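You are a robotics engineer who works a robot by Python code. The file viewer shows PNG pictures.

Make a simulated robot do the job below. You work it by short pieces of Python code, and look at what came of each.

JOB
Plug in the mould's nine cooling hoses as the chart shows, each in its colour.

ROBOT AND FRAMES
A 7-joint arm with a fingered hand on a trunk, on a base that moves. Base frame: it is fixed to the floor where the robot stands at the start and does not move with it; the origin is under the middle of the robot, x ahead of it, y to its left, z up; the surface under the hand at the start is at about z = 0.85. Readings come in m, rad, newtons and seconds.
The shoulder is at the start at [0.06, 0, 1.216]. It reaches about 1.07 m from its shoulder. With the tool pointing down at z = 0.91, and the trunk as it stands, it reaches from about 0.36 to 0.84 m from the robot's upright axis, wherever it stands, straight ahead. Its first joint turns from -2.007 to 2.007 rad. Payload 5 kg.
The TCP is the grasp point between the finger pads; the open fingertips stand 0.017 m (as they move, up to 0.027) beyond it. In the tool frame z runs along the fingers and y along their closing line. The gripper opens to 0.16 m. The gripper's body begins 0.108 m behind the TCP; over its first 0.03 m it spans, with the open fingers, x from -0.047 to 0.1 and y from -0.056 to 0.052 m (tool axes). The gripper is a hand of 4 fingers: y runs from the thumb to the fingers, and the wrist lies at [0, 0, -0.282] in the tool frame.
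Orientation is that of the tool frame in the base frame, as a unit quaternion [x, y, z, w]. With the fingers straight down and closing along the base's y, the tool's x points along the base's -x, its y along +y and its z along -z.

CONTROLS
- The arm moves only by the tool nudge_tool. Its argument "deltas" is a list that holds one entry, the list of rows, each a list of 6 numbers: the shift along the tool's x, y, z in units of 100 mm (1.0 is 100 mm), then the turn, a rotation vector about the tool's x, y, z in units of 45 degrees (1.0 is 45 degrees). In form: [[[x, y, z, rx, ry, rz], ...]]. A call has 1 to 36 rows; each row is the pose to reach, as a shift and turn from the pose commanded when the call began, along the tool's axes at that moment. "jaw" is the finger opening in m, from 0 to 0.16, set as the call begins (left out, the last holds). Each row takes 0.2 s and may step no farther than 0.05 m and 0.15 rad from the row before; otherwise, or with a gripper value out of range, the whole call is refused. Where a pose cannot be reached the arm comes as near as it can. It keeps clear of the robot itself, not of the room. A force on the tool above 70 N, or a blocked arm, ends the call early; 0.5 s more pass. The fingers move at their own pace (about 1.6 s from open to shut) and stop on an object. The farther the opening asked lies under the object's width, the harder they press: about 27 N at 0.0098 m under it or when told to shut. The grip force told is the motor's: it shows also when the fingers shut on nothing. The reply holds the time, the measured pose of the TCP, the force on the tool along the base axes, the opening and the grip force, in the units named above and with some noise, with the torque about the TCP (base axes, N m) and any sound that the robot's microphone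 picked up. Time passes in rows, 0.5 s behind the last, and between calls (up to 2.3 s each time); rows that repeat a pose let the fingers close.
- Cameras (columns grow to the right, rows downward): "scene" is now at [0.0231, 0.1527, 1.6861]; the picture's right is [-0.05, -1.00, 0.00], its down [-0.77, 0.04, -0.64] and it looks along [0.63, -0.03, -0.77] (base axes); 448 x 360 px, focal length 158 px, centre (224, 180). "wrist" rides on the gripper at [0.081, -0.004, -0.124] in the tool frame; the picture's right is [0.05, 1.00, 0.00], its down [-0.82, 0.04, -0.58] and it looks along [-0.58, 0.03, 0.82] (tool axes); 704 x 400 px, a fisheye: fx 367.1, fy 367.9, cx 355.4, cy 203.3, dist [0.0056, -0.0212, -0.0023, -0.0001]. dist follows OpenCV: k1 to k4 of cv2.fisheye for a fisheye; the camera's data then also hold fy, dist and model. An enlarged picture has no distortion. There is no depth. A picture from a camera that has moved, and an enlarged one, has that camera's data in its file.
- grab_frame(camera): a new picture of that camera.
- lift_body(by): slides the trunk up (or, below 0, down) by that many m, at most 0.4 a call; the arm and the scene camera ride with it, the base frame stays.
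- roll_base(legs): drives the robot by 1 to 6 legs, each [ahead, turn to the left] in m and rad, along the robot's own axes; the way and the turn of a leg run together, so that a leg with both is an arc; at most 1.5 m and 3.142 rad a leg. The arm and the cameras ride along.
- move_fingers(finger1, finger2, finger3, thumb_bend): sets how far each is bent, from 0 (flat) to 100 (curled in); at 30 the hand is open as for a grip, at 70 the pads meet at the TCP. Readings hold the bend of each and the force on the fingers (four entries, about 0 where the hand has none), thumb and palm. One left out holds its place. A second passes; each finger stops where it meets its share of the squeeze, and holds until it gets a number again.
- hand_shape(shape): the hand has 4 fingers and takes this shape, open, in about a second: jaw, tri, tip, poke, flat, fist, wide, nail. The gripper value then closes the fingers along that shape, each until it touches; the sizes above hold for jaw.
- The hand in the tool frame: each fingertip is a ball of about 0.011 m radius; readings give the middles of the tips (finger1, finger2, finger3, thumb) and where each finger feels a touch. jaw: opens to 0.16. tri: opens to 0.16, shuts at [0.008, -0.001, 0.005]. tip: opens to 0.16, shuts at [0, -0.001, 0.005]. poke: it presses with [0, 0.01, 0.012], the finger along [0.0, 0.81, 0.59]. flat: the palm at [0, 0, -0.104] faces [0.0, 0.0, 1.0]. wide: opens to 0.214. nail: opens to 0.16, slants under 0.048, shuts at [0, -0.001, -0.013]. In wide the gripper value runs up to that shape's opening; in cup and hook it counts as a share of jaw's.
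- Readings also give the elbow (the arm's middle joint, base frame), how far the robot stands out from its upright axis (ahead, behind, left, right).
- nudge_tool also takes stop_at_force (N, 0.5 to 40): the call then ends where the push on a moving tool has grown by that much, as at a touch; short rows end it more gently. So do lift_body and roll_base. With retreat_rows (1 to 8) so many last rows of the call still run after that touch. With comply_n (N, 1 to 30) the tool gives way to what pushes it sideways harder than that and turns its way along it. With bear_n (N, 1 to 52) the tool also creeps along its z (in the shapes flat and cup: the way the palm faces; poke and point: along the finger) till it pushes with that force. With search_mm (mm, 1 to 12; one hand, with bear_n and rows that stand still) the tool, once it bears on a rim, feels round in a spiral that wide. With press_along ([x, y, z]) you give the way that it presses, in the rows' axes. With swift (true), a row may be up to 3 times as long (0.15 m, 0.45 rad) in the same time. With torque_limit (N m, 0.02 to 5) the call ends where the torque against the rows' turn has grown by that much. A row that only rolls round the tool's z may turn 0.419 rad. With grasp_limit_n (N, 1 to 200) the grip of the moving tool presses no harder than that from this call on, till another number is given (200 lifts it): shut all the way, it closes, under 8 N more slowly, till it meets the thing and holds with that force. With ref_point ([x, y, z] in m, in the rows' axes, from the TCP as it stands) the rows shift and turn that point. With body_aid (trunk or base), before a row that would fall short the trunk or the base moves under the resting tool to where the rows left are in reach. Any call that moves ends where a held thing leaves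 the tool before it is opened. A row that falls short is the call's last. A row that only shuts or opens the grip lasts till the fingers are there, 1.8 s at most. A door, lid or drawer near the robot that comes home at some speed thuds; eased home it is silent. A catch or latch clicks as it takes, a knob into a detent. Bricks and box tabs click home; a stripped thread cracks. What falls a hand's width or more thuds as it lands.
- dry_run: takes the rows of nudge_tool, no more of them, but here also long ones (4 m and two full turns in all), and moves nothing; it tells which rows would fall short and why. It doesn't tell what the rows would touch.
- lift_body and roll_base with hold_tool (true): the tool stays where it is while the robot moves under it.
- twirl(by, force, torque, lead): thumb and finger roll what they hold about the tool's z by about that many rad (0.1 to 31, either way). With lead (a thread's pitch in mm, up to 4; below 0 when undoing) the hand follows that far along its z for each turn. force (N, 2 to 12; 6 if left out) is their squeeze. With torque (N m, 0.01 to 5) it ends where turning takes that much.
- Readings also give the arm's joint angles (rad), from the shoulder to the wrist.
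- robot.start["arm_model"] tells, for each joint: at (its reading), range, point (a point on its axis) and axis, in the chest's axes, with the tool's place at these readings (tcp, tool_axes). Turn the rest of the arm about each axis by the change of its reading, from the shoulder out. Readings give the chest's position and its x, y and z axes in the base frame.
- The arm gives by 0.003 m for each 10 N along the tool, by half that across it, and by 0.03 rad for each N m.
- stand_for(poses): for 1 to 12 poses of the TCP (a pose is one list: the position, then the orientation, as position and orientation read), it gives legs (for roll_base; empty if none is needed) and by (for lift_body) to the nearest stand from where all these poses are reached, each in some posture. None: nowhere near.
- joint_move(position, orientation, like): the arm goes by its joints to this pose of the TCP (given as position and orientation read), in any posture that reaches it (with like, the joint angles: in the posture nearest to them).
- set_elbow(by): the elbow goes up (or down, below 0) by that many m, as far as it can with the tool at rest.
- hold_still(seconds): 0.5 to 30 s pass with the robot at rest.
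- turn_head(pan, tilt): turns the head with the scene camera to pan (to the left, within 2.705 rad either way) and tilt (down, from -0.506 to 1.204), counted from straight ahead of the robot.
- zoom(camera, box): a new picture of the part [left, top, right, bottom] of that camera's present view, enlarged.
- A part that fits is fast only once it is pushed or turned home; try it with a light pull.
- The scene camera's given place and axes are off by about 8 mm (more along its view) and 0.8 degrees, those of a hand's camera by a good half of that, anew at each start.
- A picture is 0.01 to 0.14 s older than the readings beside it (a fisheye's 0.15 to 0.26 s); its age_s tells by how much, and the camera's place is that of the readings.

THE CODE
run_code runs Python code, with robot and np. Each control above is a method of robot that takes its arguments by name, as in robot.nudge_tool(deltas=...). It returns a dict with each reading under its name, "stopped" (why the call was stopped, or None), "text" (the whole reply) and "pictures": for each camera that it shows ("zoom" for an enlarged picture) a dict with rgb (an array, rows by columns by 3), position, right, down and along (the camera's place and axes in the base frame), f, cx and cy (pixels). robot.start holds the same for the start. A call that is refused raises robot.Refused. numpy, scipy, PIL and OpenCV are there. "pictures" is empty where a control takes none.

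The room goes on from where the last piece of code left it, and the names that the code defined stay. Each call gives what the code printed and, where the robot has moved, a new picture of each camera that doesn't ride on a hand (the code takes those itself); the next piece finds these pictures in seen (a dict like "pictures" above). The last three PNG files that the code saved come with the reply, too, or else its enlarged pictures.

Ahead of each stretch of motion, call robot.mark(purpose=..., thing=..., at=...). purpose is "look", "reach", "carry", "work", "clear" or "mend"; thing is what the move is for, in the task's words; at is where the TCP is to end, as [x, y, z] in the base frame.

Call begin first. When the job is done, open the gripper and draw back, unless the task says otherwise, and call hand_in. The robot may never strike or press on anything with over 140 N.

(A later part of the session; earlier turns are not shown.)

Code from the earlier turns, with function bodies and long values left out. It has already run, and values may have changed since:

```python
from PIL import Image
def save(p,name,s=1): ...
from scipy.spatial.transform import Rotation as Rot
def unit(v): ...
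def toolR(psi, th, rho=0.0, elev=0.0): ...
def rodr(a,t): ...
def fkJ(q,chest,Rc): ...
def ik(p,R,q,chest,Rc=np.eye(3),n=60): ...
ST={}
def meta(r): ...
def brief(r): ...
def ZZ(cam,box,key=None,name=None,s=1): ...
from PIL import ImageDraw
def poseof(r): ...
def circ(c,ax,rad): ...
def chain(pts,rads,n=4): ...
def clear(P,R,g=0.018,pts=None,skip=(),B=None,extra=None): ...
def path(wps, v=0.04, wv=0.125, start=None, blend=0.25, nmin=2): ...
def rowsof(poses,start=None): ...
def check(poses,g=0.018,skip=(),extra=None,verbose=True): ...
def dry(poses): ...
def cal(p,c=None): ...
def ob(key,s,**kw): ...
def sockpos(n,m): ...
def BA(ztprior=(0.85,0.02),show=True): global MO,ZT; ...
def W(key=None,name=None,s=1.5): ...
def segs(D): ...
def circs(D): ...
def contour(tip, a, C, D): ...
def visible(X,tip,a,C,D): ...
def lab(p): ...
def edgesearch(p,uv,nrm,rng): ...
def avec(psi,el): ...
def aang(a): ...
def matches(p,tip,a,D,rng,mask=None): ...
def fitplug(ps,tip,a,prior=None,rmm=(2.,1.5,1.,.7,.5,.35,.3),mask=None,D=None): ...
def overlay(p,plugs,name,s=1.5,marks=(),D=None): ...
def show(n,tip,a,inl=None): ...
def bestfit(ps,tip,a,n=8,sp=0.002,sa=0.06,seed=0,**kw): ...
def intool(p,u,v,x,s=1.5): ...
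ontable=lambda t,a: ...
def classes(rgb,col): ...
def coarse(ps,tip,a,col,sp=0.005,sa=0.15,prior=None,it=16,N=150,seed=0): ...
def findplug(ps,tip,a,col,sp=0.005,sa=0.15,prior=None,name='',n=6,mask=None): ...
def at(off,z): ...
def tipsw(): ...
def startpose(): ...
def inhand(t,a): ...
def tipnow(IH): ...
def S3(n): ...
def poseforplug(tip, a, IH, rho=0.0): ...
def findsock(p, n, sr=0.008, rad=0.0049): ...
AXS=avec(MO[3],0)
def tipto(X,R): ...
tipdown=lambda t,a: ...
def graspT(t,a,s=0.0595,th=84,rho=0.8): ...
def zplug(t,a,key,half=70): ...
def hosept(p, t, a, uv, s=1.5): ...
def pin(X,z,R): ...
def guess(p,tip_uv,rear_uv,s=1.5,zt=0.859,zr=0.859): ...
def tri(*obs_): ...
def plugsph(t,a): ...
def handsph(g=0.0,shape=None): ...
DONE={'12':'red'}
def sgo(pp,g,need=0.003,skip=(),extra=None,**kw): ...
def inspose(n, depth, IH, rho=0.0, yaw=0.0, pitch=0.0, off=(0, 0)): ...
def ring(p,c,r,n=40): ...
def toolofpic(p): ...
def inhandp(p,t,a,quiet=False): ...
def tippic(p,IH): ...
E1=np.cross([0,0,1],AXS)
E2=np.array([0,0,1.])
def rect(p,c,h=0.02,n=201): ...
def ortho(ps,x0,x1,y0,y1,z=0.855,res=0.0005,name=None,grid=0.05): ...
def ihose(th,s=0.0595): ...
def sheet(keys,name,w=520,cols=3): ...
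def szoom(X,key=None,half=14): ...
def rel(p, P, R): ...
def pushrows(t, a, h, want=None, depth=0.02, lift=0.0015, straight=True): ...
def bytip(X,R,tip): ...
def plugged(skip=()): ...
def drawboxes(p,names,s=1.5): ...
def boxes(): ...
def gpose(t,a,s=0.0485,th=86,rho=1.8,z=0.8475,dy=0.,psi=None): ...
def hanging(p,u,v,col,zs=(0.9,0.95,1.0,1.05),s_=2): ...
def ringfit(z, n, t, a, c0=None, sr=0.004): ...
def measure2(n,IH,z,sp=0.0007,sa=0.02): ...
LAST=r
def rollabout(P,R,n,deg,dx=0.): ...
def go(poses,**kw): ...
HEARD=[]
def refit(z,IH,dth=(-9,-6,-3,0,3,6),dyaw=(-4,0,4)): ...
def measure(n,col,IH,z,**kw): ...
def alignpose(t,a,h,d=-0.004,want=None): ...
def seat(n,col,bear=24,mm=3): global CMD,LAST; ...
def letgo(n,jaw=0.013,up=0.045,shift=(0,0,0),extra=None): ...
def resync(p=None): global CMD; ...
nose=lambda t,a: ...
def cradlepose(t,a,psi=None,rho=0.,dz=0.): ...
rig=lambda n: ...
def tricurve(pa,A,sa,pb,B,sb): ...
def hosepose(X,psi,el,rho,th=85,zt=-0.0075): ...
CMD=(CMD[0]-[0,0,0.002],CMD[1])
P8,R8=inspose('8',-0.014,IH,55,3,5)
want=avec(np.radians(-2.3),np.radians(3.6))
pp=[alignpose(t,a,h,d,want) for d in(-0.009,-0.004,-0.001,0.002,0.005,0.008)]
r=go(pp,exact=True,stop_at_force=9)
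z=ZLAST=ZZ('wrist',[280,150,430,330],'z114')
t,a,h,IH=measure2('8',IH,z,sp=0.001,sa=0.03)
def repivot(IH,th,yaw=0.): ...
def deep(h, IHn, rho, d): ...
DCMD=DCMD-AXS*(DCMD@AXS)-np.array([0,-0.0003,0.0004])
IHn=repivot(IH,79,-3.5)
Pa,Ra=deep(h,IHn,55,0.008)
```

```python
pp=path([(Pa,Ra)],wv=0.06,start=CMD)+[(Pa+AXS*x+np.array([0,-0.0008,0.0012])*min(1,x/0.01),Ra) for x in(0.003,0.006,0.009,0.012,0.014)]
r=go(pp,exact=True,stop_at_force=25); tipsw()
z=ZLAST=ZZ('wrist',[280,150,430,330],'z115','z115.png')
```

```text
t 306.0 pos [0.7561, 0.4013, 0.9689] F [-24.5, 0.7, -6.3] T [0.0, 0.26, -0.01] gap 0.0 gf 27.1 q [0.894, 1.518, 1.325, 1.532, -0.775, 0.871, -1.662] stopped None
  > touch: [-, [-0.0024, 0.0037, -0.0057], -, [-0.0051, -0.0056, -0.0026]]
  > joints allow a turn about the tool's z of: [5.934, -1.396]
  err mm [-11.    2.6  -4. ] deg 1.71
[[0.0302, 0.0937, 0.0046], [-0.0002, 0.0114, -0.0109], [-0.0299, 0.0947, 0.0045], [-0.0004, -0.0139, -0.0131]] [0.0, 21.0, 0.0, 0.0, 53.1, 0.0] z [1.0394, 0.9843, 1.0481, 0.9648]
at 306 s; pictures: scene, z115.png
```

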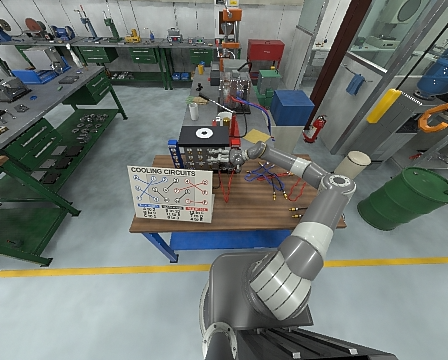

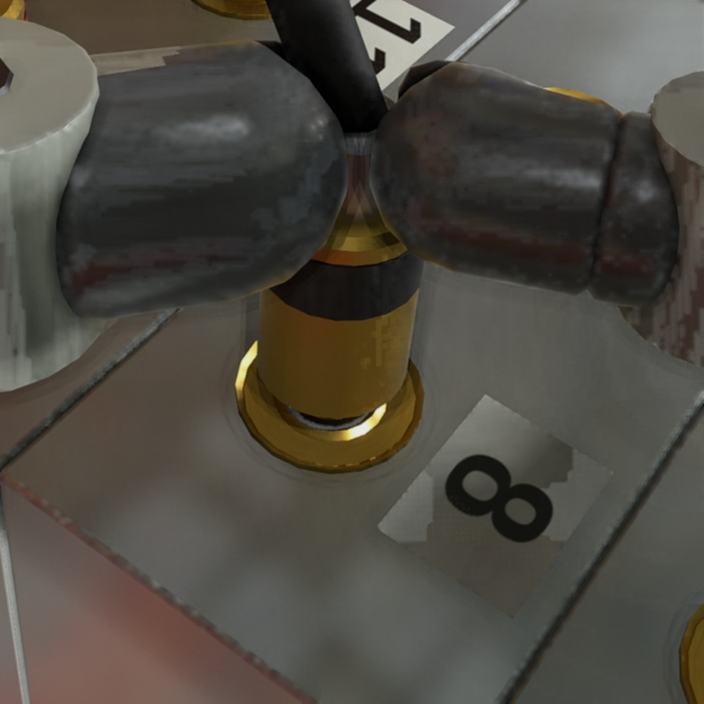

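```python
def insock(z,n,h=None,ds=(0.008,0.011),quiet=False):
    # pose of a plug whose nipple is in socket n
    if h is None: c0=ringfit(z,n,S3(n)+AXS*0.01,AXS); h=S3(n)+c0[0]*E1+c0[1]*E2
    pr=lambda t,a:list((((t-a*((t-h)@AXS/(a@AXS)))-h)[1:])/0.0005)
    out=[]
    for d in ds:
        for p_ in(-4,0,4):
            for e_ in(-4,0,4):
                a0=avec(np.radians(p_),np.radians(e_))
                try: out.append(fitplug([z],h+a0*d,a0,prior=pr,rmm=(1.2,.8,.5,.35,.3,.25)))
                except Exception: pass
    out.sort(key=lambda o:-o[2])
    if not quiet:
        for t,a,inl in out[:3]: print('  depth %.1f'%((t-h)@AXS*1000),'psi %.1f el %.1f'%tuple(np.degrees(aang(a))),'inl',inl)
    t,a,_=out[0]; im=overlay(z,[(t,a)],None,1,marks=[h]); d=ImageDraw.Draw(im)
    for u,v in ring(z,h,0.0117): d.ellipse([u-1,v-1,u+1,v+1],fill='cyan')
    im.save('o.png'); return t,a,h
t,a,h=insock(z,'8'); IH=inhandp(z,t,a)
```

```text
depth 9.9 psi -2.8 el 4.0 inl 44
  depth 9.9 psi -2.9 el 4.0 inl 43
  depth 9.9 psi -2.9 el 4.0 inl 43
  in hand: s 0.0511 off [0.0007 0.001  0.0086] theta 84.9 yaw -1.0 tip [-0.0501 -0.0014  0.0001]
at 306 s; pictures: o.png
```

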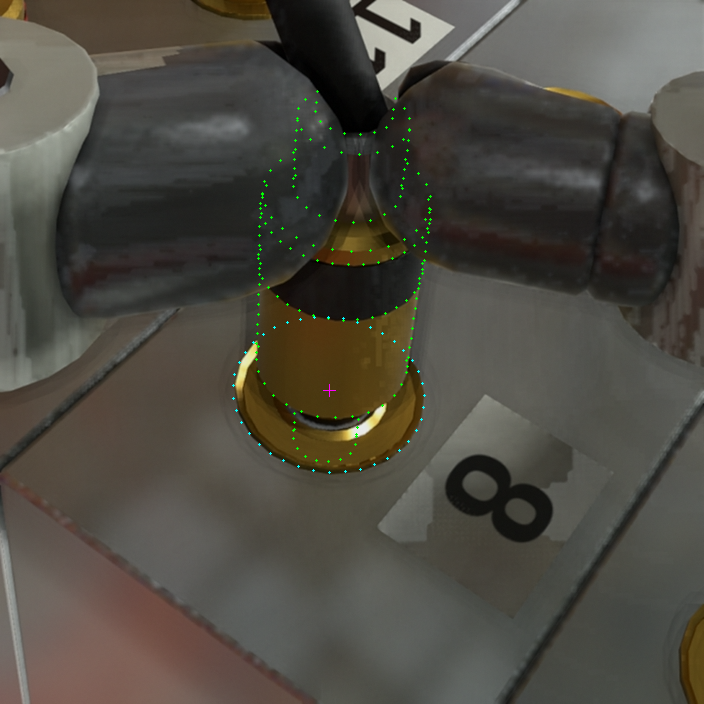

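```python
P0,R0=CMD
d=np.array([0,-0.0028,0.0028])
pp=[(P0-AXS*0.004+d*0.1,R0),(P0-AXS*0.008+d*0.3,R0),(P0-AXS*0.007+d*0.6,R0),(P0-AXS*0.004+d*0.85,R0),(P0-AXS*0.001+d,R0),(P0+AXS*0.001+d,R0)]
r=go(pp,exact=True); tipsw()
z=ZLAST=ZZ('wrist',[280,150,430,330],'z116'); t,a,h=insock(z,'8',ds=(0.010,0.013))
```

```text
t 307.4 pos [0.7594, 0.4003, 0.9706] F [-20.9, 1.7, -8.6] T [0.0, 0.25, 0.13] gap 0.0 gf 27.2 q [0.89, 1.518, 1.326, 1.518, -0.773, 0.887, -1.676] stopped None
  > touch: [-, [-0.0017, 0.0036, -0.0052], [-0.0403, 0.0939, 0.0065], [-0.005, -0.006, -0.0038]]
  > joints allow a turn about the tool's z of: [5.934, -1.396]
  > heard: snap
  err mm [-8.7  4.4 -5.1] deg 1.60
[[0.0302, 0.0937, 0.0046], [-0.0002, 0.0114, -0.0109], [-0.0299, 0.0947, 0.0045], [-0.0004, -0.0139, -0.0131]] [0.1, 23.0, 1.0, 0.1, 59.7, 0.0] z [1.0408, 0.986, 1.0499, 0.9665]
  depth 13.4 psi 0.0 el 2.3 inl 38
  depth 13.3 psi 0.0 el 2.2 inl 38
  depth 13.4 psi 0.0 el 2.3 inl 38
at 307 s; pictures: scene, o.png
```

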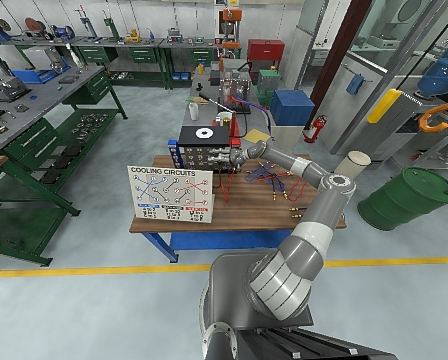

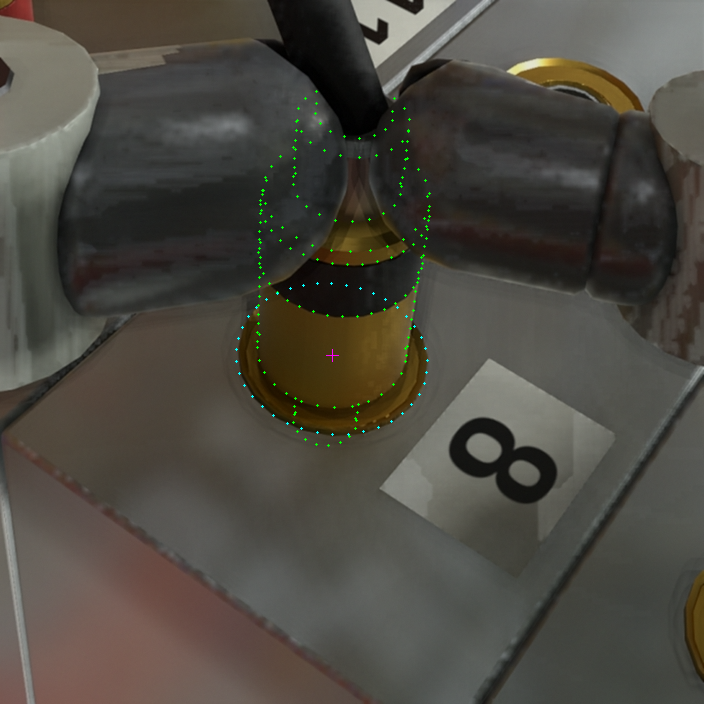

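```python
DONE['8']='black'
def letgo(n,jaw=0.018,up=0.045,shift=(0,0,0),back=0.006,extra=None,run=True):
    global CMD
    P0,R0=poseof(LAST); robot.mark(purpose='clear',thing='%s plug in %s'%(DONE.get(n),n),at=[float(x) for x in P0-R0[:,2]*up])
    F=np.array(LAST['force'])
    if CMD is None: CMD=(P0-F*np.array([0.00045,0.0002,0.0003])+np.array([0,-0.0007,0.001]),R0)
    if np.linalg.norm(F)>10: go([((CMD[0]+P0)/2,CMD[1]),(P0+AXS*0.001,CMD[1])],exact=True,quiet=True); R0=CMD[1]
    Pb=P0+np.array(shift)
    pp=[(P0,R0),(Pb,R0),(Pb-R0[:,2]*0.002-AXS*0.001,R0)]; pp+=path([(Pb-R0[:,2]*up-AXS*back,R0)],start=pp[-1],v=0.02)
    check(pp,jaw,extra=plugged(skip=(n,))); r=go(pp,jaw=jaw,exact=True); tipsw(); return r
r=letgo('8',jaw=0.02,up=0.05,back=0.012)
w=W('w117','w117.png',1.3); s=ZZ('scene',[160,125,330,235],'s117','s117.png',2); print(HEARD[-3:])
```

```text
8 rows; ik err 0.0002 q [ 1.02  1.47  1.35  1.63 -0.77  0.89 -1.68] 
  clear: [(-0.0031, ('f3', 'top'), 0), (0.0079, ('f3', 'mould'), 0), (0.0085, ('palm', 'postR'), 0), (0.014, ('th', 'pF'), 0), (0.016, ('palm', 'top'), 0), (0.0167, ('f3', 'postR'), 0)]
t 310.1 pos [0.7374, 0.3594, 0.9975] F [0.6, 0.2, -0.5] T [0.01, 0.0, -0.01] gap 0.0212 gf 0.1 q [1.011, 1.47, 1.349, 1.618, -0.759, 0.899, -1.688] stopped None
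  > joints allow a turn about the tool's z of: [5.934, -1.396]
  err mm [-0.4 -0.4 -0.8] deg 0.45
[[0.0293, 0.1244, -0.0145], [0.0003, 0.0214, -0.0119], [-0.0301, 0.123, -0.014], [-0.0005, -0.0237, -0.0135]] [0.0, 0.0, 0.0, 0.1, 0.0, 0.0] z [1.103, 1.0216, 1.1106, 0.9856]
[(307.4, 'heard: snap')]
at 310 s; pictures: scene, w117.png, s117.png
```

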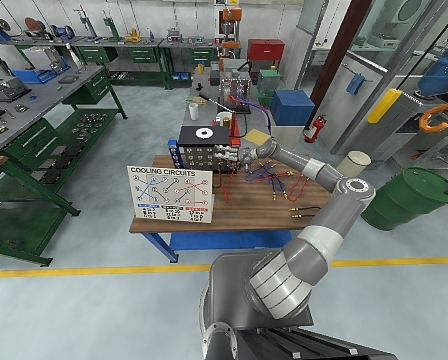

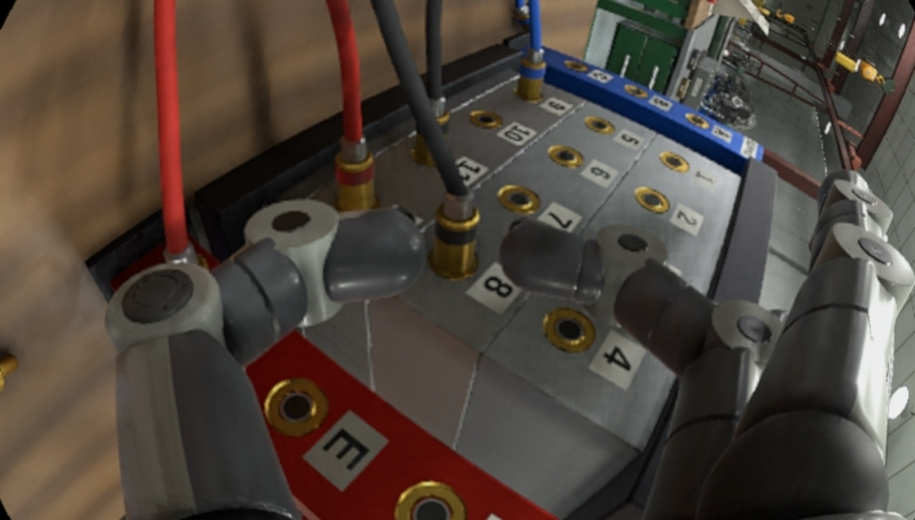

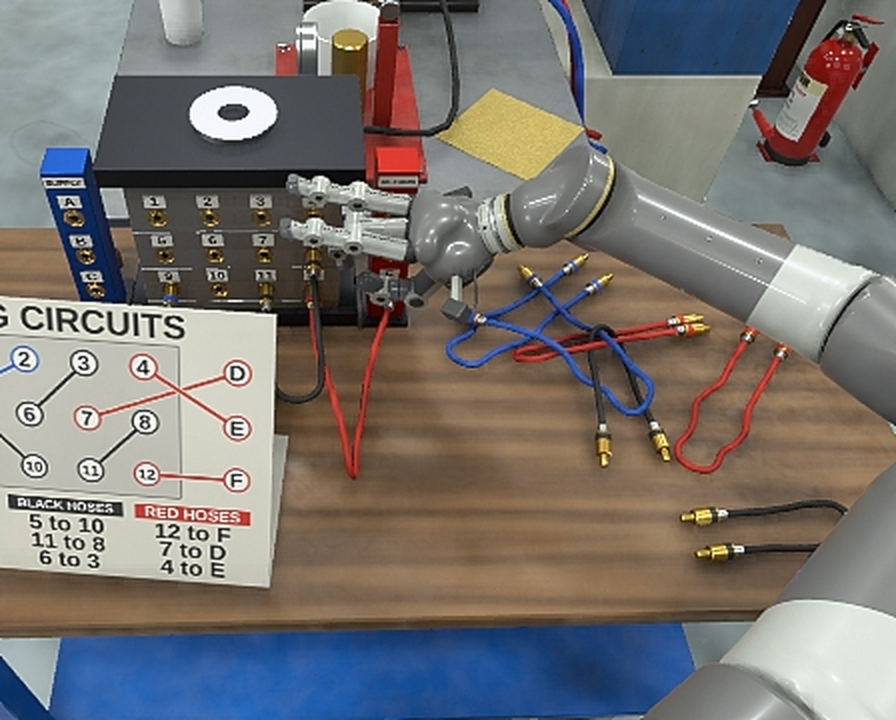

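```python
s=szoom([0.465,-0.045,0.86],'s118',14)
tA,aA=findplug([s],[0.486,-0.01,0.859],avec(np.radians(90),0),'black',sp=0.01,prior=ontable,name='K2 +x')
tB,aB=findplug([s],[0.44,-0.02,0.859],avec(np.radians(90),0),'black',sp=0.01,prior=ontable,name='K2 -x')
overlay(s,[(tA,aA),(tB,aB)],'o.png',2)
ortho([ST['w95'],ST['w76'],ST['w74']],0.50,0.86,0.42,0.92,name='m2.png',res=0.0006)
```

```text
K2 +x tip [ 0.488  -0.0085  0.8585] psi 95.3 el -0.7 inl (98, 685)
K2 -x tip [ 0.4442 -0.0123  0.8583] psi 95.1 el -1.3 inl (94, 797)
at 310 s; pictures: o.png, m2.png
```

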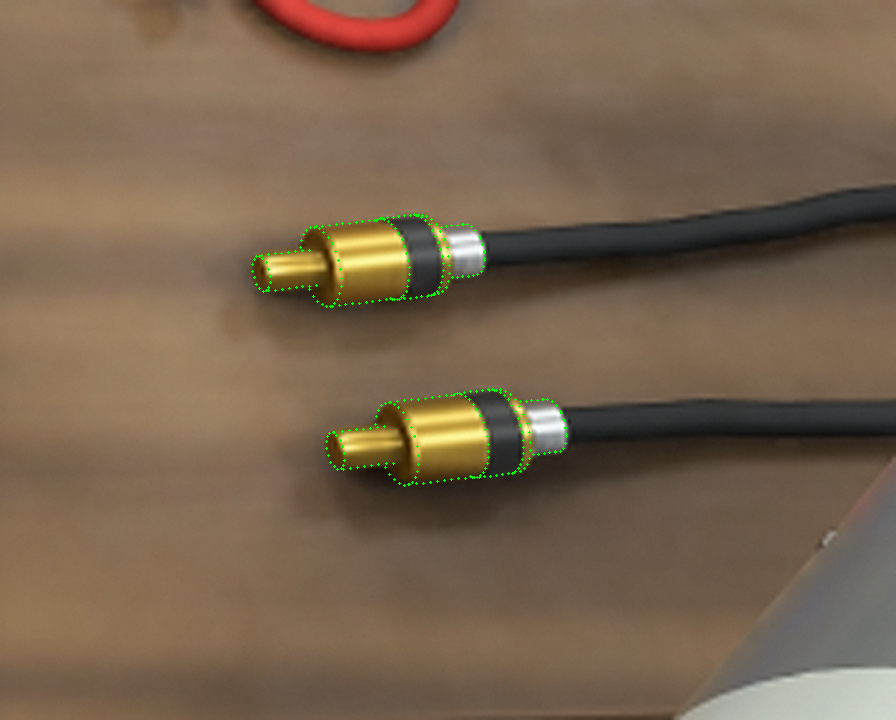

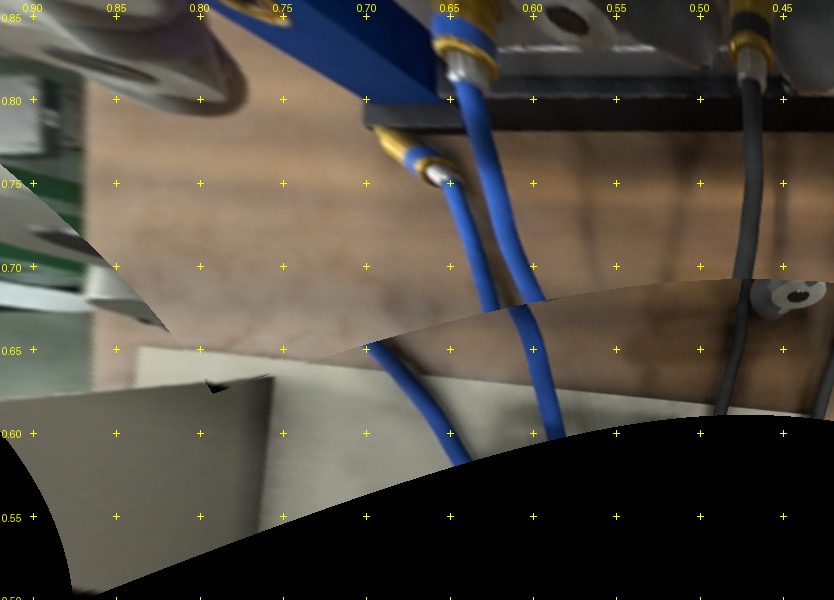

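```python
TH=np.array([0.0003,-0.056,0.0045]); F2=np.array([0.0003,0.0545,0.006])
mid=(tA-aA*0.066+tB-aB*0.066)/2; print(mid)
Rs=toolR(95,88,4)
Ph,_=bytip([mid[0],mid[1],0.905],Rs,TH); print(Ph)
wps=[(np.array([0.66,0.27,1.03]),toolR(10,84,25)),(np.array([0.50,0.02,1.0]),toolR(70,88,4)),(Ph,Rs)]
pp=path(wps,v=0.045,wv=0.135); check(pp,0.088,extra=plugged()); dry(pp)
Pc,Rc=gpose(tB,aB,0.0505,68,5,0.852); Pd,Rd=gpose(tA,aA,0.0505,68,5,0.852)
dry(pp+path([(Pc,Rc)],start=pp[-1]))
```

```text
[ 0.4721 -0.0761  0.8595]
[ 0.4167 -0.0808  0.9134]
18 rows; ik err 0.2008 q [ 1.89  0.72  1.25  2.15 -1.46  0.83 -3.  ] 
  clear: [(0.0212, ('th', 'pF'), 0), (0.0271, ('f3', 'top'), 0), (0.0403, ('f3', 'mould'), 0), (0.0404, ('palm', 'postR'), 0), (0.041, ('f3', 'postR'), 0), (0.0503, ('th', 'postR'), 0)]
dry: would fall short: row 15, 16, 17, 18 (row 15: joint 7 at its end (1 is at the shoulder); short by 0.031 m and 0.105 rad; another posture of the arm reaches the last pose; with body_aid the robot looks for a place from which the rows are in reach)
fingertips at the last pose, as now bent (base frame): [[0.297, -0.12, 0.936], [0.396, -0.081, 0.927], [0.293, -0.06, 0.937], [0.44, -0.078, 0.926]]
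dry: would fall short: row 15, 16, 17, 18, 19, 20, 21, 22, 23 (row 15: joint 7 at its end (1 is at the shoulder); short by 0.031 m and 0.105 rad; another posture of the arm reaches the last pose; with body_aid the robot looks for a place from which the rows are in reach)
fingertips at the last pose, as now bent (base frame): [[0.325, -0.1, 0.865], [0.426, -0.062, 0.865], [0.323, -0.044, 0.887], [0.47, -0.059, 0.863]]
at 310 s; pictures: scene
```

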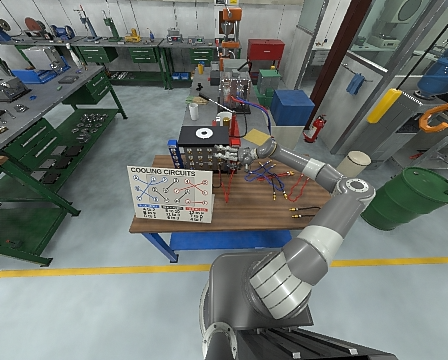

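```python
def drys(poses):
    # long rows allowed
    r=robot.dry_run(deltas=[rowsof(poses[:36])]); print('dry:',r['text'].split('\n')[0][:260])
for psi in(85,78):
    Rs=toolR(psi,88,4); Ph,_=bytip([mid[0],mid[1],0.905],Rs,TH)
    pp=path([(np.array([0.66,0.27,1.03]),toolR(10,84,15)),(np.array([0.50,0.02,1.0]),toolR(55,88,4)),(Ph,Rs)],v=0.045,wv=0.135)
    for tt,aa in((tA,aA),(tB,aB)): drys(pp+path([gpose(tt,aa,0.0505,68,5,0.852,psi=psi)],start=pp[-1]))
Rs=toolR(95,88,4); Ph,_=bytip([mid[0],mid[1],0.905],Rs,TH)
pp=path([(np.array([0.66,0.25,1.03]),toolR(-20,84,20)),(np.array([0.58,0.10,1.03]),toolR(-110,88,2)),(np.array([0.50,-0.02,1.0]),toolR(-200,88,2)),(Ph,Rs)],v=0.045,wv=0.2)
check(pp,0.088,extra=plugged()); drys(pp+path([gpose(tB,aB,0.0505,68,5,0.852)],start=pp[-1]))
print(robot.start['arm_model'])
```

```text
dry: would fall short: row 16, 17, 18, 19, 20, 21, 22, 23 (row 16: joint 7 at its end (1 is at the shoulder); short by 0.022 m and 0.087 rad; another posture of the arm reaches the last pose; with body_aid the robot looks for a place from which the rows are in reac
dry: would fall short: row 16, 17, 18, 19, 20, 21, 22, 23 (row 16: joint 7 at its end (1 is at the shoulder); short by 0.022 m and 0.087 rad; another posture of the arm reaches the last pose; with body_aid the robot looks for a place from which the rows are in reac
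dry: would fall short: row 16, 17, 18, 19, 20, 21, 22 (row 16: joint 7 at its end (1 is at the shoulder); short by 0.025 m and 0.07 rad; another posture of the arm reaches the last pose; with body_aid the robot looks for a place from which the rows are in reach)
dry: would fall short: row 16, 17, 18, 19, 20, 21, 22 (row 16: joint 7 at its end (1 is at the shoulder); short by 0.025 m and 0.07 rad; another posture of the arm reaches the last pose; with body_aid the robot looks for a place from which the rows are in reach)
27 rows; ik err 0.0002 q [ 0.86  0.57  0.06  2.04 -0.3   0.71  2.17] 
  clear: [(0.0231, ('f3', 'top'), 0), (0.0271, ('th', 'pF'), 0), (0.0381, ('f3', 'mould'), 0), (0.0409, ('f3', 'postR'), 0), (0.0475, ('palm', 'postR'), 0), (0.0502, ('f2', 'top'), 0)]
dry: every row is in reach
{'at': [0.54856, 0.08884, 0.08308, 1.52856, -0.59149, 1.84621, -2.62044], 'range': [[-1.95477, 1.95477], [-0.31416, 2.70526], [-2.56563, 2.56563], [0.03491, 2.56563], [-2.86234, 2.86234], [-2.86234, 2.86234], [-3.00197, 3.00197]], 'point': [[0.06, 0.0, -0.0999], [0.06, 0.0, 0.0001], [0.0687, -0.0054, 0.1157], [0.1244, -0.0356, 0.3819], [0.2382, -0.0931, 0.4156], [0.4769, -0.2129, 0.4032], [0.4769, -0.2129, 0.3332]], 'axis': [[0.0, 0.0, -1.0], [0.5215, 0.8532, 0.0], [0.0757, -0.0463, 0.9961], [0.4492, 0.8934, 0.0074], [0.8926, -0.4484, -0.0463], [0.751, 0.4311, -0.5002], [0.0, 0.0, -1.0]], 'slides': [False, False, False, False, False, False, False], 'tcp': [0.4769, -0.2129, 0.1215], 'tool_axes': [[-1.0, -0.0001, 0.0], [-0.0001, 1.0, 0.0], [0.0, 0.0, -1.0]]}
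at 310 s; pictures: scene
```

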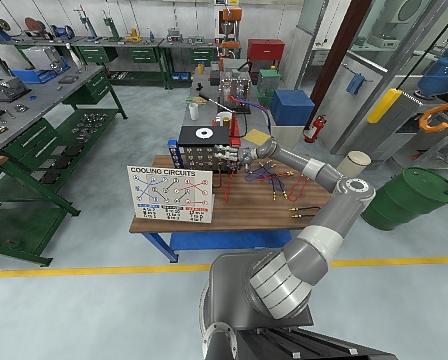

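```python
pp=path([(np.array([0.685,0.29,1.02]),toolR(-15,84,28)),(np.array([0.60,0.13,1.02]),toolR(-105,88,2)),(np.array([0.49,-0.02,0.99]),toolR(-200,88,2)),(Ph,Rs)],v=0.045,wv=0.142)
print(len(pp))
robot.mark(purpose='reach',thing='black hose (for sockets 10 and 5)',at=[float(x) for x in Ph-[0,0,0.04]])
r=sgo(pp,0.088,jaw=0.088,exact=True)
if r:
    tipsw(); w=W('w119','w119.png',1.3); zA=zplug(tA-aA*0.02,aA,'z119a',40); zB=zplug(tB-aB*0.02,aB,'z119b',40); sheet(['z119a','z119b'],'o.png',w=700,cols=2)
```

```text
37
37 rows; ik err 0.0001 q [ 0.82  0.57  0.01  2.04 -0.25  0.71  2.12] 
  clear: [(0.0204, ('th', 'pF'), 0), (0.0211, ('f3', 'top'), 0), (0.0267, ('f3', 'postR'), 8), (0.0361, ('f3', 'mould'), 0), (0.0418, ('palm', 'postR'), 0), (0.0476, ('f2', 'top'), 0)]
t 318.3 pos [0.4177, -0.0812, 0.913] F [-0.8, -0.3, 0.3] T [0.03, -0.02, -0.04] gap 0.0882 gf 0.0 q [0.81, 0.576, 0.005, 2.023, -0.253, 0.731, 2.121] stopped None
  > joints allow a turn about the tool's z of: [2.618, -5.76]
  err mm [ 1.  -0.4 -0.4] deg 0.76
[[0.0303, 0.1253, -0.0144], [0.0006, 0.0536, 0.0064], [-0.0297, 0.1223, -0.0128], [0.0004, -0.0567, 0.0048]] [0.0, 0.1, 0.0, 0.0, 0.1, 0.0] z [0.9358, 0.9108, 0.9367, 0.9037]
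at 318 s; pictures: scene, w119.png, o.png
```

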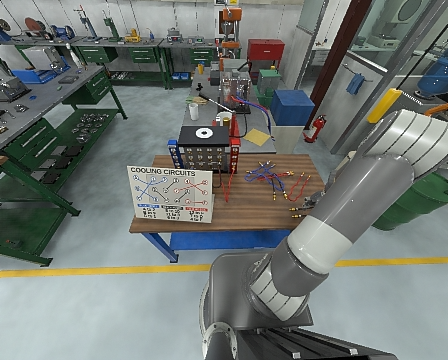

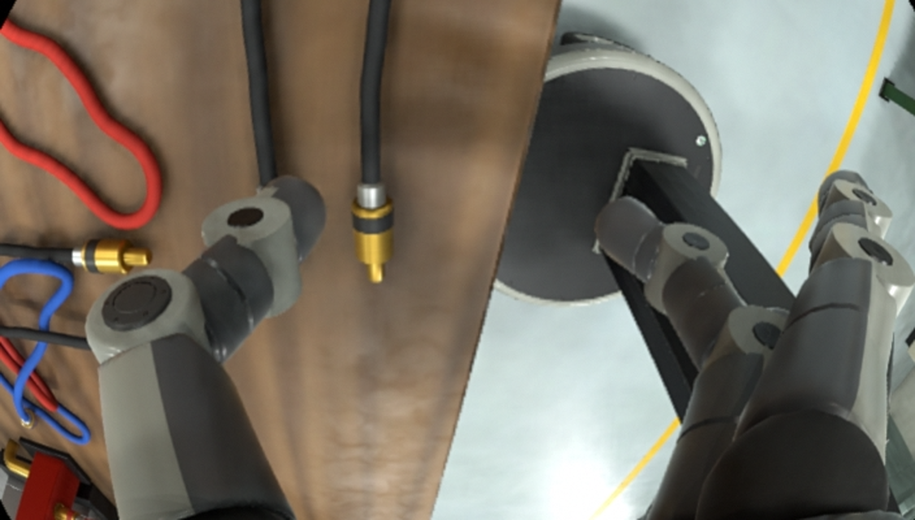

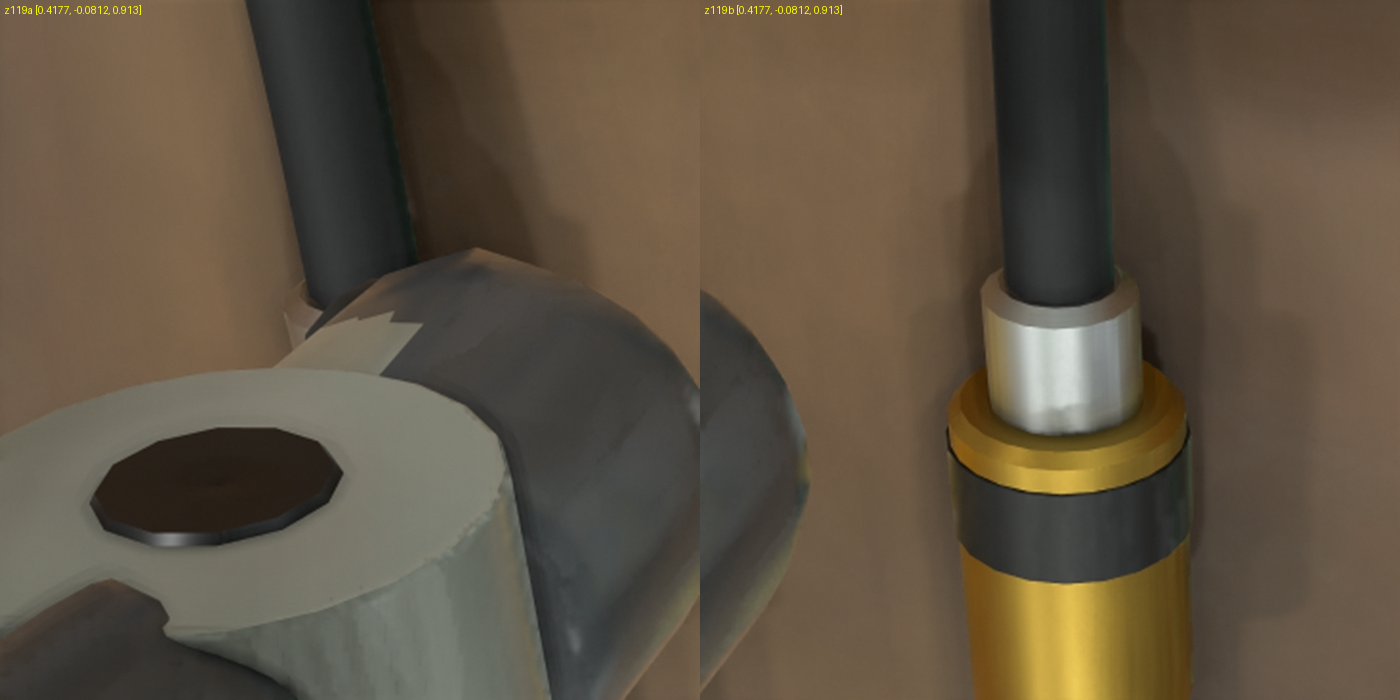

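```python
right=np.array([aA[1],-aA[0],0]); right=unit(right)
wps=[bytip([mid[0],mid[1],0.869],Rs,TH),bytip(np.r_[mid[:2],0.869]+right*0.040,Rs,TH)]
pp=path(wps[:1],v=0.018); pp+=path(wps[1:],v=0.014,start=pp[-1])
robot.mark(purpose='work',thing='part the black hose legs',at=[float(x) for x in pp[-1][0]])
r=go(pp,exact=True); tipsw()
w=W('w120','w120.png',1.3); s=szoom([0.48,-0.045,0.86],'s120',14); save(s,'s120.png',1.5)
```

```text
t 320.4 pos [0.4567, -0.0768, 0.876] F [-0.5, -0.1, 0.2] T [0.0, 0.0, 0.04] gap 0.0882 gf 0.1 q [0.754, 0.693, 0.012, 1.932, -0.248, 0.703, 2.192] stopped None
  > joints allow a turn about the tool's z of: [2.443, -5.76]
  err mm [ 0.1  0.4 -1.4] deg 0.92
[[0.0303, 0.1253, -0.0144], [0.0006, 0.0536, 0.0064], [-0.0297, 0.1223, -0.0128], [0.0004, -0.0558, 0.0037]] [0.0, 0.1, 0.1, 0.0, 0.0, 0.0] z [0.8994, 0.874, 0.9002, 0.8677]
at 320 s; pictures: scene, w120.png, s120.png
```

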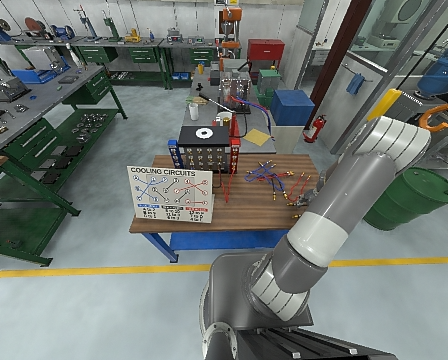

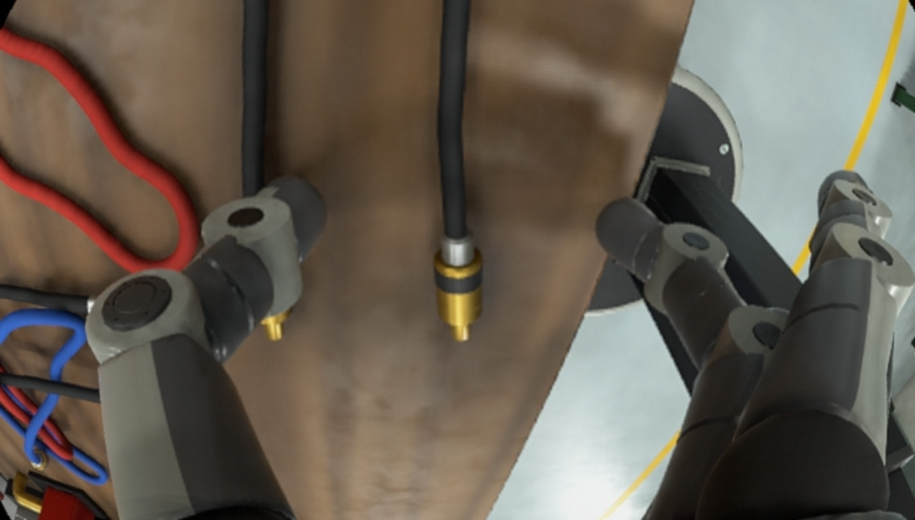

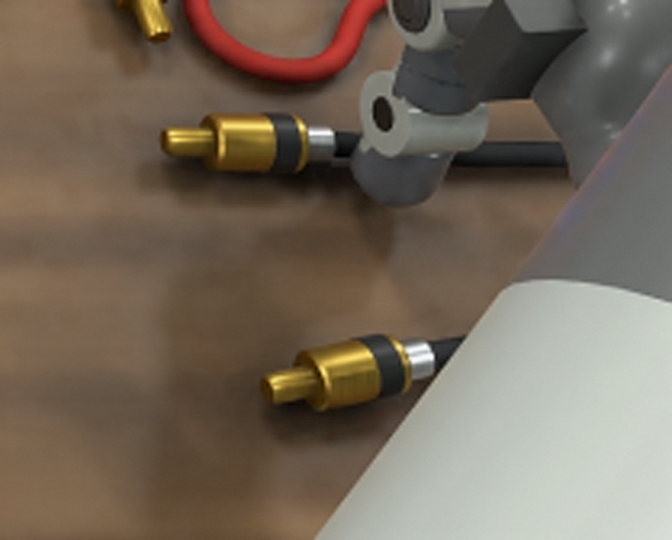

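```python
s=ST['s120']; z=zplug(tB,aB,'z120',55)
tA2,aA2=findplug([s],tA+[0.035,0,0],avec(np.radians(88),0),'black',sp=0.01,prior=ontable,name='K2 +x')
tB2,aB2=findplug([z],tB+[0.005,0,0],aB,'black',sp=0.008,prior=ontable,name='K2 -x')
print(tA,tB,np.degrees(aang(aA)[0]),np.degrees(aang(aB)[0]))
overlay(z,[(tB2,aB2)],'o.png',1.3)
```

```text
K2 +x tip [ 0.5257 -0.0051  0.859 ] psi 88.2 el 0.1 inl (102, 773)
K2 -x tip [ 0.4448 -0.0115  0.8583] psi 99.6 el 0.2 inl (95, 549)
[ 0.488  -0.0085  0.8585] [ 0.4442 -0.0123  0.8583] 95.2902796807569 95.07963117617717
at 320 s; pictures: o.png
```

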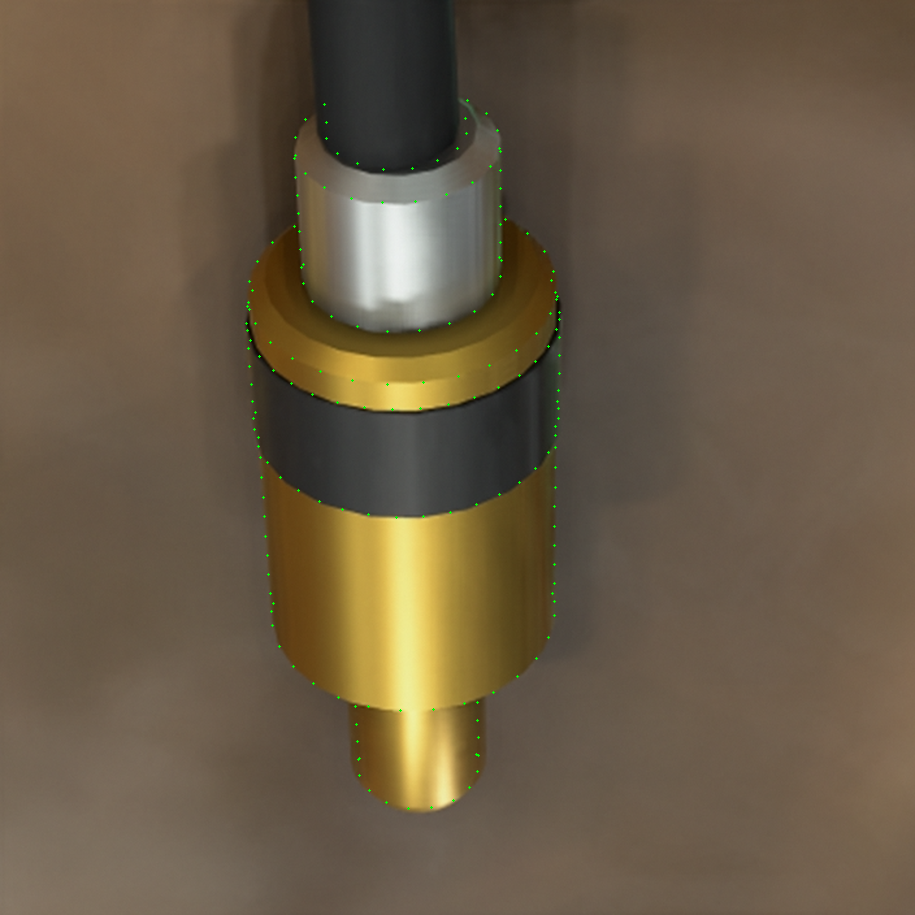

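```python
IHC=(np.array([-0.0443,-0.0012,0.0109]),unit([-0.9255,0,0.3782]))
Pg,Rg=rel(z,*cradlepose(tB2,unit([aB2[0],aB2[1],0]),None,5)); print(Pg, clear(Pg,Rg,0.024)[:3])
robot.mark(purpose='reach',thing='black plug (for socket 10)',at=[float(x) for x in Pg])
P0,R0=CMD
pp=[(P0+[0,0,0.009],R0)]; pp+=path([(Pg+[0,0,0.026],Rg)],start=pp[0],v=0.012,wv=0.09)
r=go(pp,jaw=0.024,exact=True); tipsw()
w=W('w121','w121.png',1.3); z=zplug(tB2,aB2,'z121',55); zA=zplug(tA2-aA2*0.015,aA2,'z121a',45)
t1,a1=findplug([z],tB2,aB2,'black',sp=0.006,prior=ontable,name='K2 -x')
s=szoom([0.48,-0.045,0.86],'s121',14); tA3,aA3=findplug([s],tA2,aA2,'black',sp=0.012,prior=ontable,name='K2 +x')
sheet(['z121','z121a','s121'],'o.png',w=530,cols=3)
```

```text
[ 0.4521 -0.0566  0.8525] [(0.0007, 'th', 'table'), (0.0058, 'f2', 'table'), (0.0267, 'f1', 'table')]
t 322.3 pos [0.4522, -0.056, 0.8791] F [-0.4, 0.0, 0.3] T [0.02, 0.0, -0.01] gap 0.0234 gf 0.1 q [0.932, 0.833, 0.145, 1.716, -0.265, 1.143, 1.841] stopped None
  > joints allow a turn about the tool's z of: [2.967, -5.411]
  err mm [0.1 0.6 0.6] deg 0.38
[[0.03, 0.1241, -0.0142], [-0.0001, 0.0192, -0.0133], [-0.0296, 0.1194, -0.0101], [-0.0004, -0.0247, -0.0136]] [0.1, 0.0, 0.0, 0.0, 0.1, 0.0] z [0.892, 0.8931, 0.9105, 0.8895]
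K2 -x tip [ 0.4416 -0.0117  0.8579] psi 100.7 el 0.4 inl (96, 319)
K2 +x tip [ 0.5254 -0.005   0.8592] psi 87.6 el 0.5 inl (87, 796)
at 322 s; pictures: scene, w121.png, o.png
```

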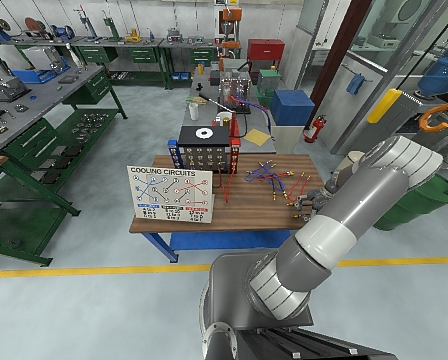

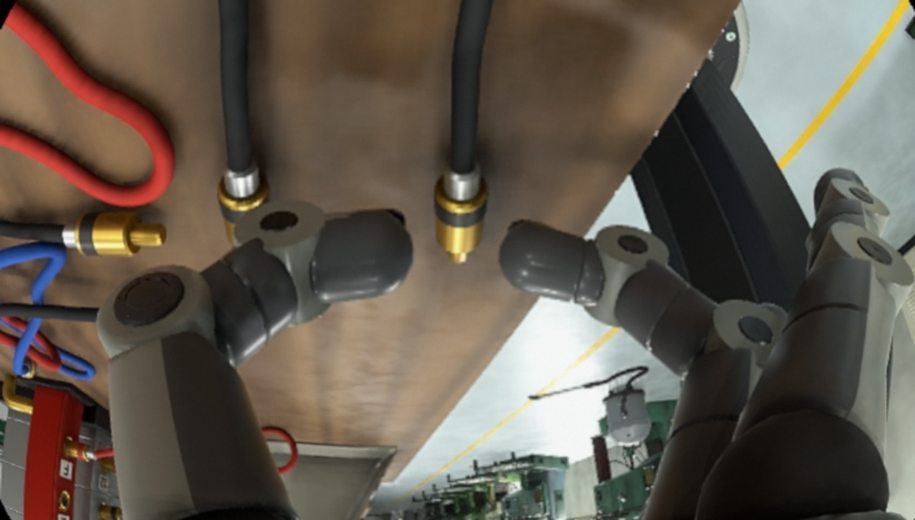

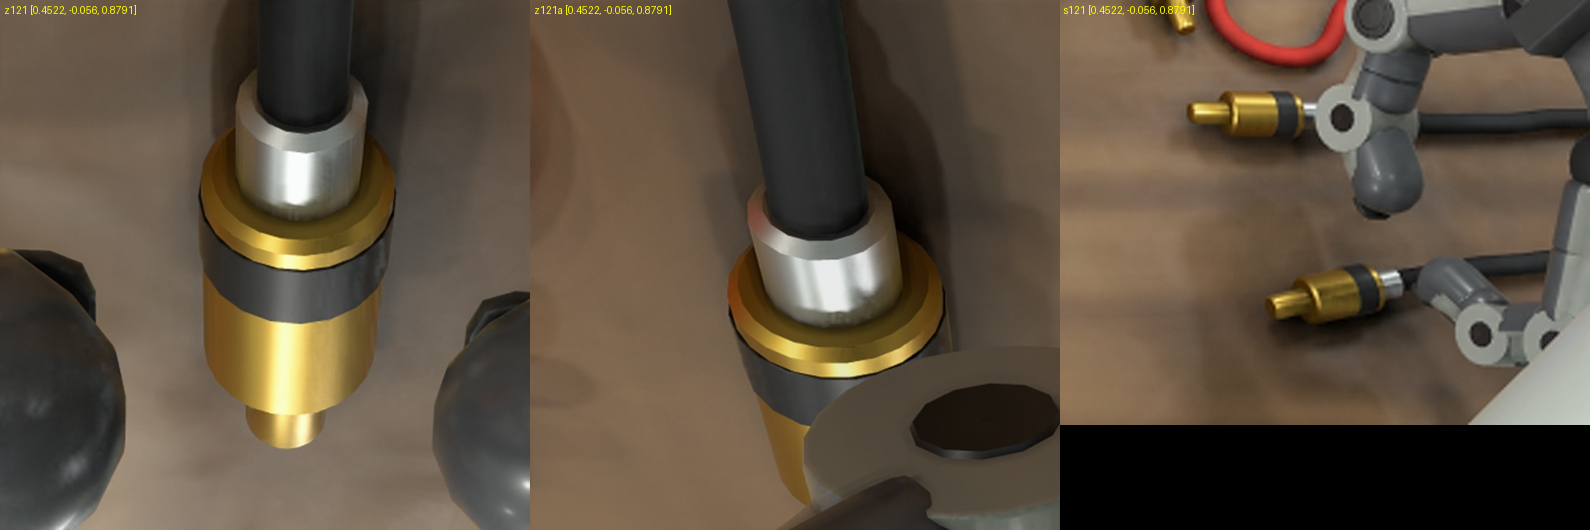

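```python
Pg,Rg=rel(z,*cradlepose(t1,unit([a1[0],a1[1],0]),None,4)); Pg[2]=0.8518; print(Pg-CMD[0])
r=go(path([(Pg+[0,0,0.003],Rg)],v=0.014)+[(Pg,Rg)],exact=True); tipsw()
z=ZZ('wrist',[280,130,430,310],'z122')
t2,a2=findplug([z],t1,a1,'black',sp=0.003,sa=0.05,prior=ontable,name='K2 -x'); inhandp(z,t2,a2); overlay(z,[(t2,a2),tippic(z,IHC)],'o.png',1)
```

```text
[-0.0027  0.     -0.0267]
t 323.5 pos [0.4495, -0.0555, 0.852] F [0.1, 1.4, 3.9] T [0.01, -0.14, 0.04] gap 0.0241 gf 0.0 q [0.937, 0.88, 0.143, 1.716, -0.244, 1.082, 1.827] stopped None
  > touch: [-, -, -, [0.0081, -0.0259, -0.0035]]
  > joints allow a turn about the tool's z of: [2.967, -5.411]
  err mm [0.1 1.  0.2] deg 0.46
[[0.0305, 0.1249, -0.0147], [0.0, 0.022, -0.0118], [-0.0301, 0.1226, -0.0131], [-0.0004, -0.0247, -0.0136]] [0.0, 0.0, 0.0, 0.0, 3.8, 0.1] z [0.8633, 0.8645, 0.8847, 0.8628]
K2 -x tip [ 0.4418 -0.0113  0.857 ] psi 100.7 el 0.2 inl (113, 197)
  in hand: s 0.0497 off [ 0.0029 -0.      0.0071] theta 67.8 yaw 0.1 tip [-0.0431 -0.0015  0.0129]
at 324 s; pictures: scene, o.png
```

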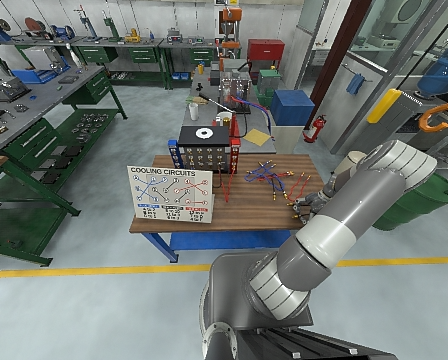

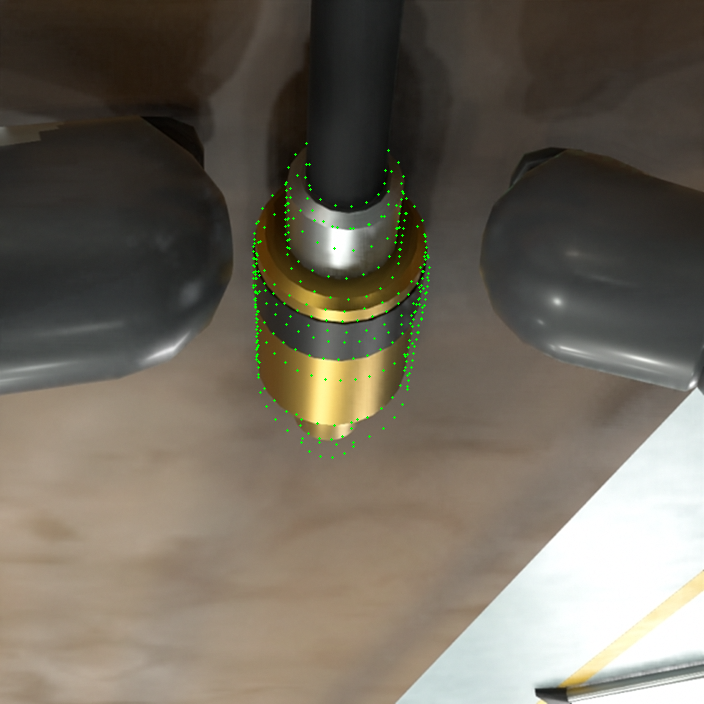

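```python
P0,R0=CMD; Q=Rot.from_rotvec(unit([a2[0],a2[1],0])*np.radians(-1.5)).as_matrix(); c=P0+R0@np.array([0,-0.012,-0.003]); P0=c+Q@(P0-c); R0=Q@R0
r=go([(P0,R0)]*4,jaw=0.002,exact=True); tipsw()
z=ZZ('wrist',[280,130,430,310],'z123')
t3,a3=findplug([z],t2,a2,'black',sp=0.003,sa=0.1,name='K2 -x'); inhandp(z,t3,a3); overlay(z,[(t3,a3)],'o.png',1)
```

```text
t 324.8 pos [0.4496, -0.0553, 0.8508] F [1.2, 0.5, 1.7] T [0.02, -0.09, 0.0] gap 0.0073 gf 27.1 q [0.96, 0.874, 0.155, 1.728, -0.229, 1.058, 1.805] stopped None
  > mean force: [0.49, 0.15, 2.48]
  > touch: [-, [-0.0061, 0.0059, -0.0019], -, [-0.0041, -0.01, -0.0013]]
  > joints allow a turn about the tool's z of: [2.967, -5.411]
  err mm [ 0.2  1.2 -0.7] deg 0.36
[[0.03, 0.1207, -0.0113], [0.0, 0.0125, -0.0113], [-0.0296, 0.1186, -0.0088], [0.0005, -0.0183, -0.0142]] [0.0, 14.8, 0.0, 0.1, 17.5, 0.1] z [0.8554, 0.8618, 0.8756, 0.8629]
K2 -x tip [ 0.4409 -0.0115  0.8585] psi 101.3 el 0.5 inl (70, 172)
  in hand: s 0.0511 off [0.0022 0.     0.0055] theta 68.1 yaw 0.3 tip [-0.0452 -0.0012  0.0115]
at 325 s; pictures: scene, o.png
```

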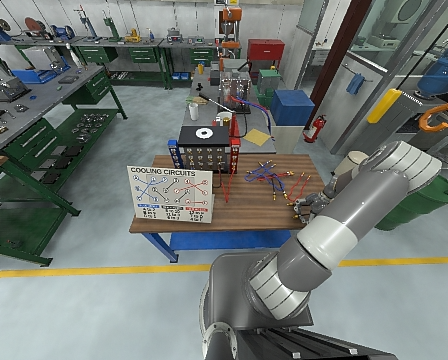

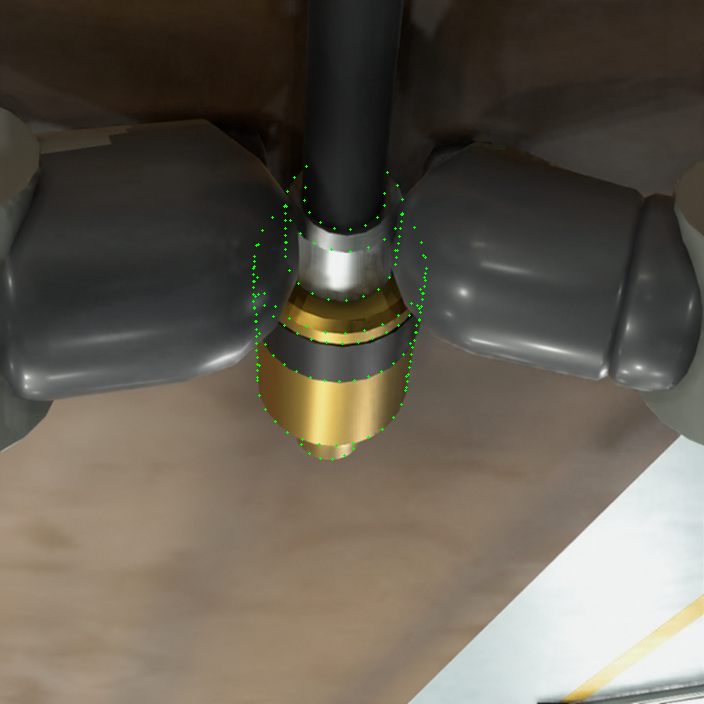

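```python
robot.mark(purpose='carry',thing='black hose plug to socket 10',at=[0.765,0.516,0.907])
P0,R0=CMD
r=go([(P0+[0,0,h],R0) for h in(0.004,0.011,0.022,0.038,0.055,0.07,0.078)],exact=True); tipsw()
z=ZZ('wrist',[280,110,430,310],'z124')
t3,a3,inl=refit(z,IHC,dth=(-6,-3,0,3,6),dyaw=(-3,0,3)); IH=inhandp(z,t3,a3); o1=overlay(z,[(t3,a3)],None,1)
s=szoom([0.46,-0.08,0.90],'s124',20); S=Image.new('RGB',(1600,720)); S.paste(o1,(0,0)); S.paste(Image.fromarray(s['rgb']).resize((896,720)),(704,0)); S.save('o.png')
w=W('w124','w124.png',1.2)
```

```text
t 326.7 pos [0.4505, -0.058, 0.9295] F [-1.0, 0.0, -0.5] T [0.01, 0.02, 0.01] gap 0.0049 gf 27.0 q [0.965, 0.726, 0.166, 1.754, -0.264, 1.208, 1.77] stopped None
  > touch: [-, [-0.0068, 0.0065, -0.0015], -, [-0.0073, -0.0095, -0.002]]
  > joints allow a turn about the tool's z of: [2.967, -5.236]
  err mm [ 1.1 -1.5  0. ] deg 0.37
[[0.03, 0.0952, 0.0037], [0.0, 0.0125, -0.0113], [-0.0302, 0.095, 0.0037], [0.0009, -0.0174, -0.0134]] [0.0, 21.7, 0.1, 0.0, 21.6, 0.1] z [0.9192, 0.9405, 0.9421, 0.9407]
  in hand: s 0.0498 off [ 0.0017 -0.0008  0.007 ] theta 76.6 yaw 1.5 tip [-0.0468 -0.0011  0.0056]
at 328 s; pictures: scene, o.png, w124.png
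```

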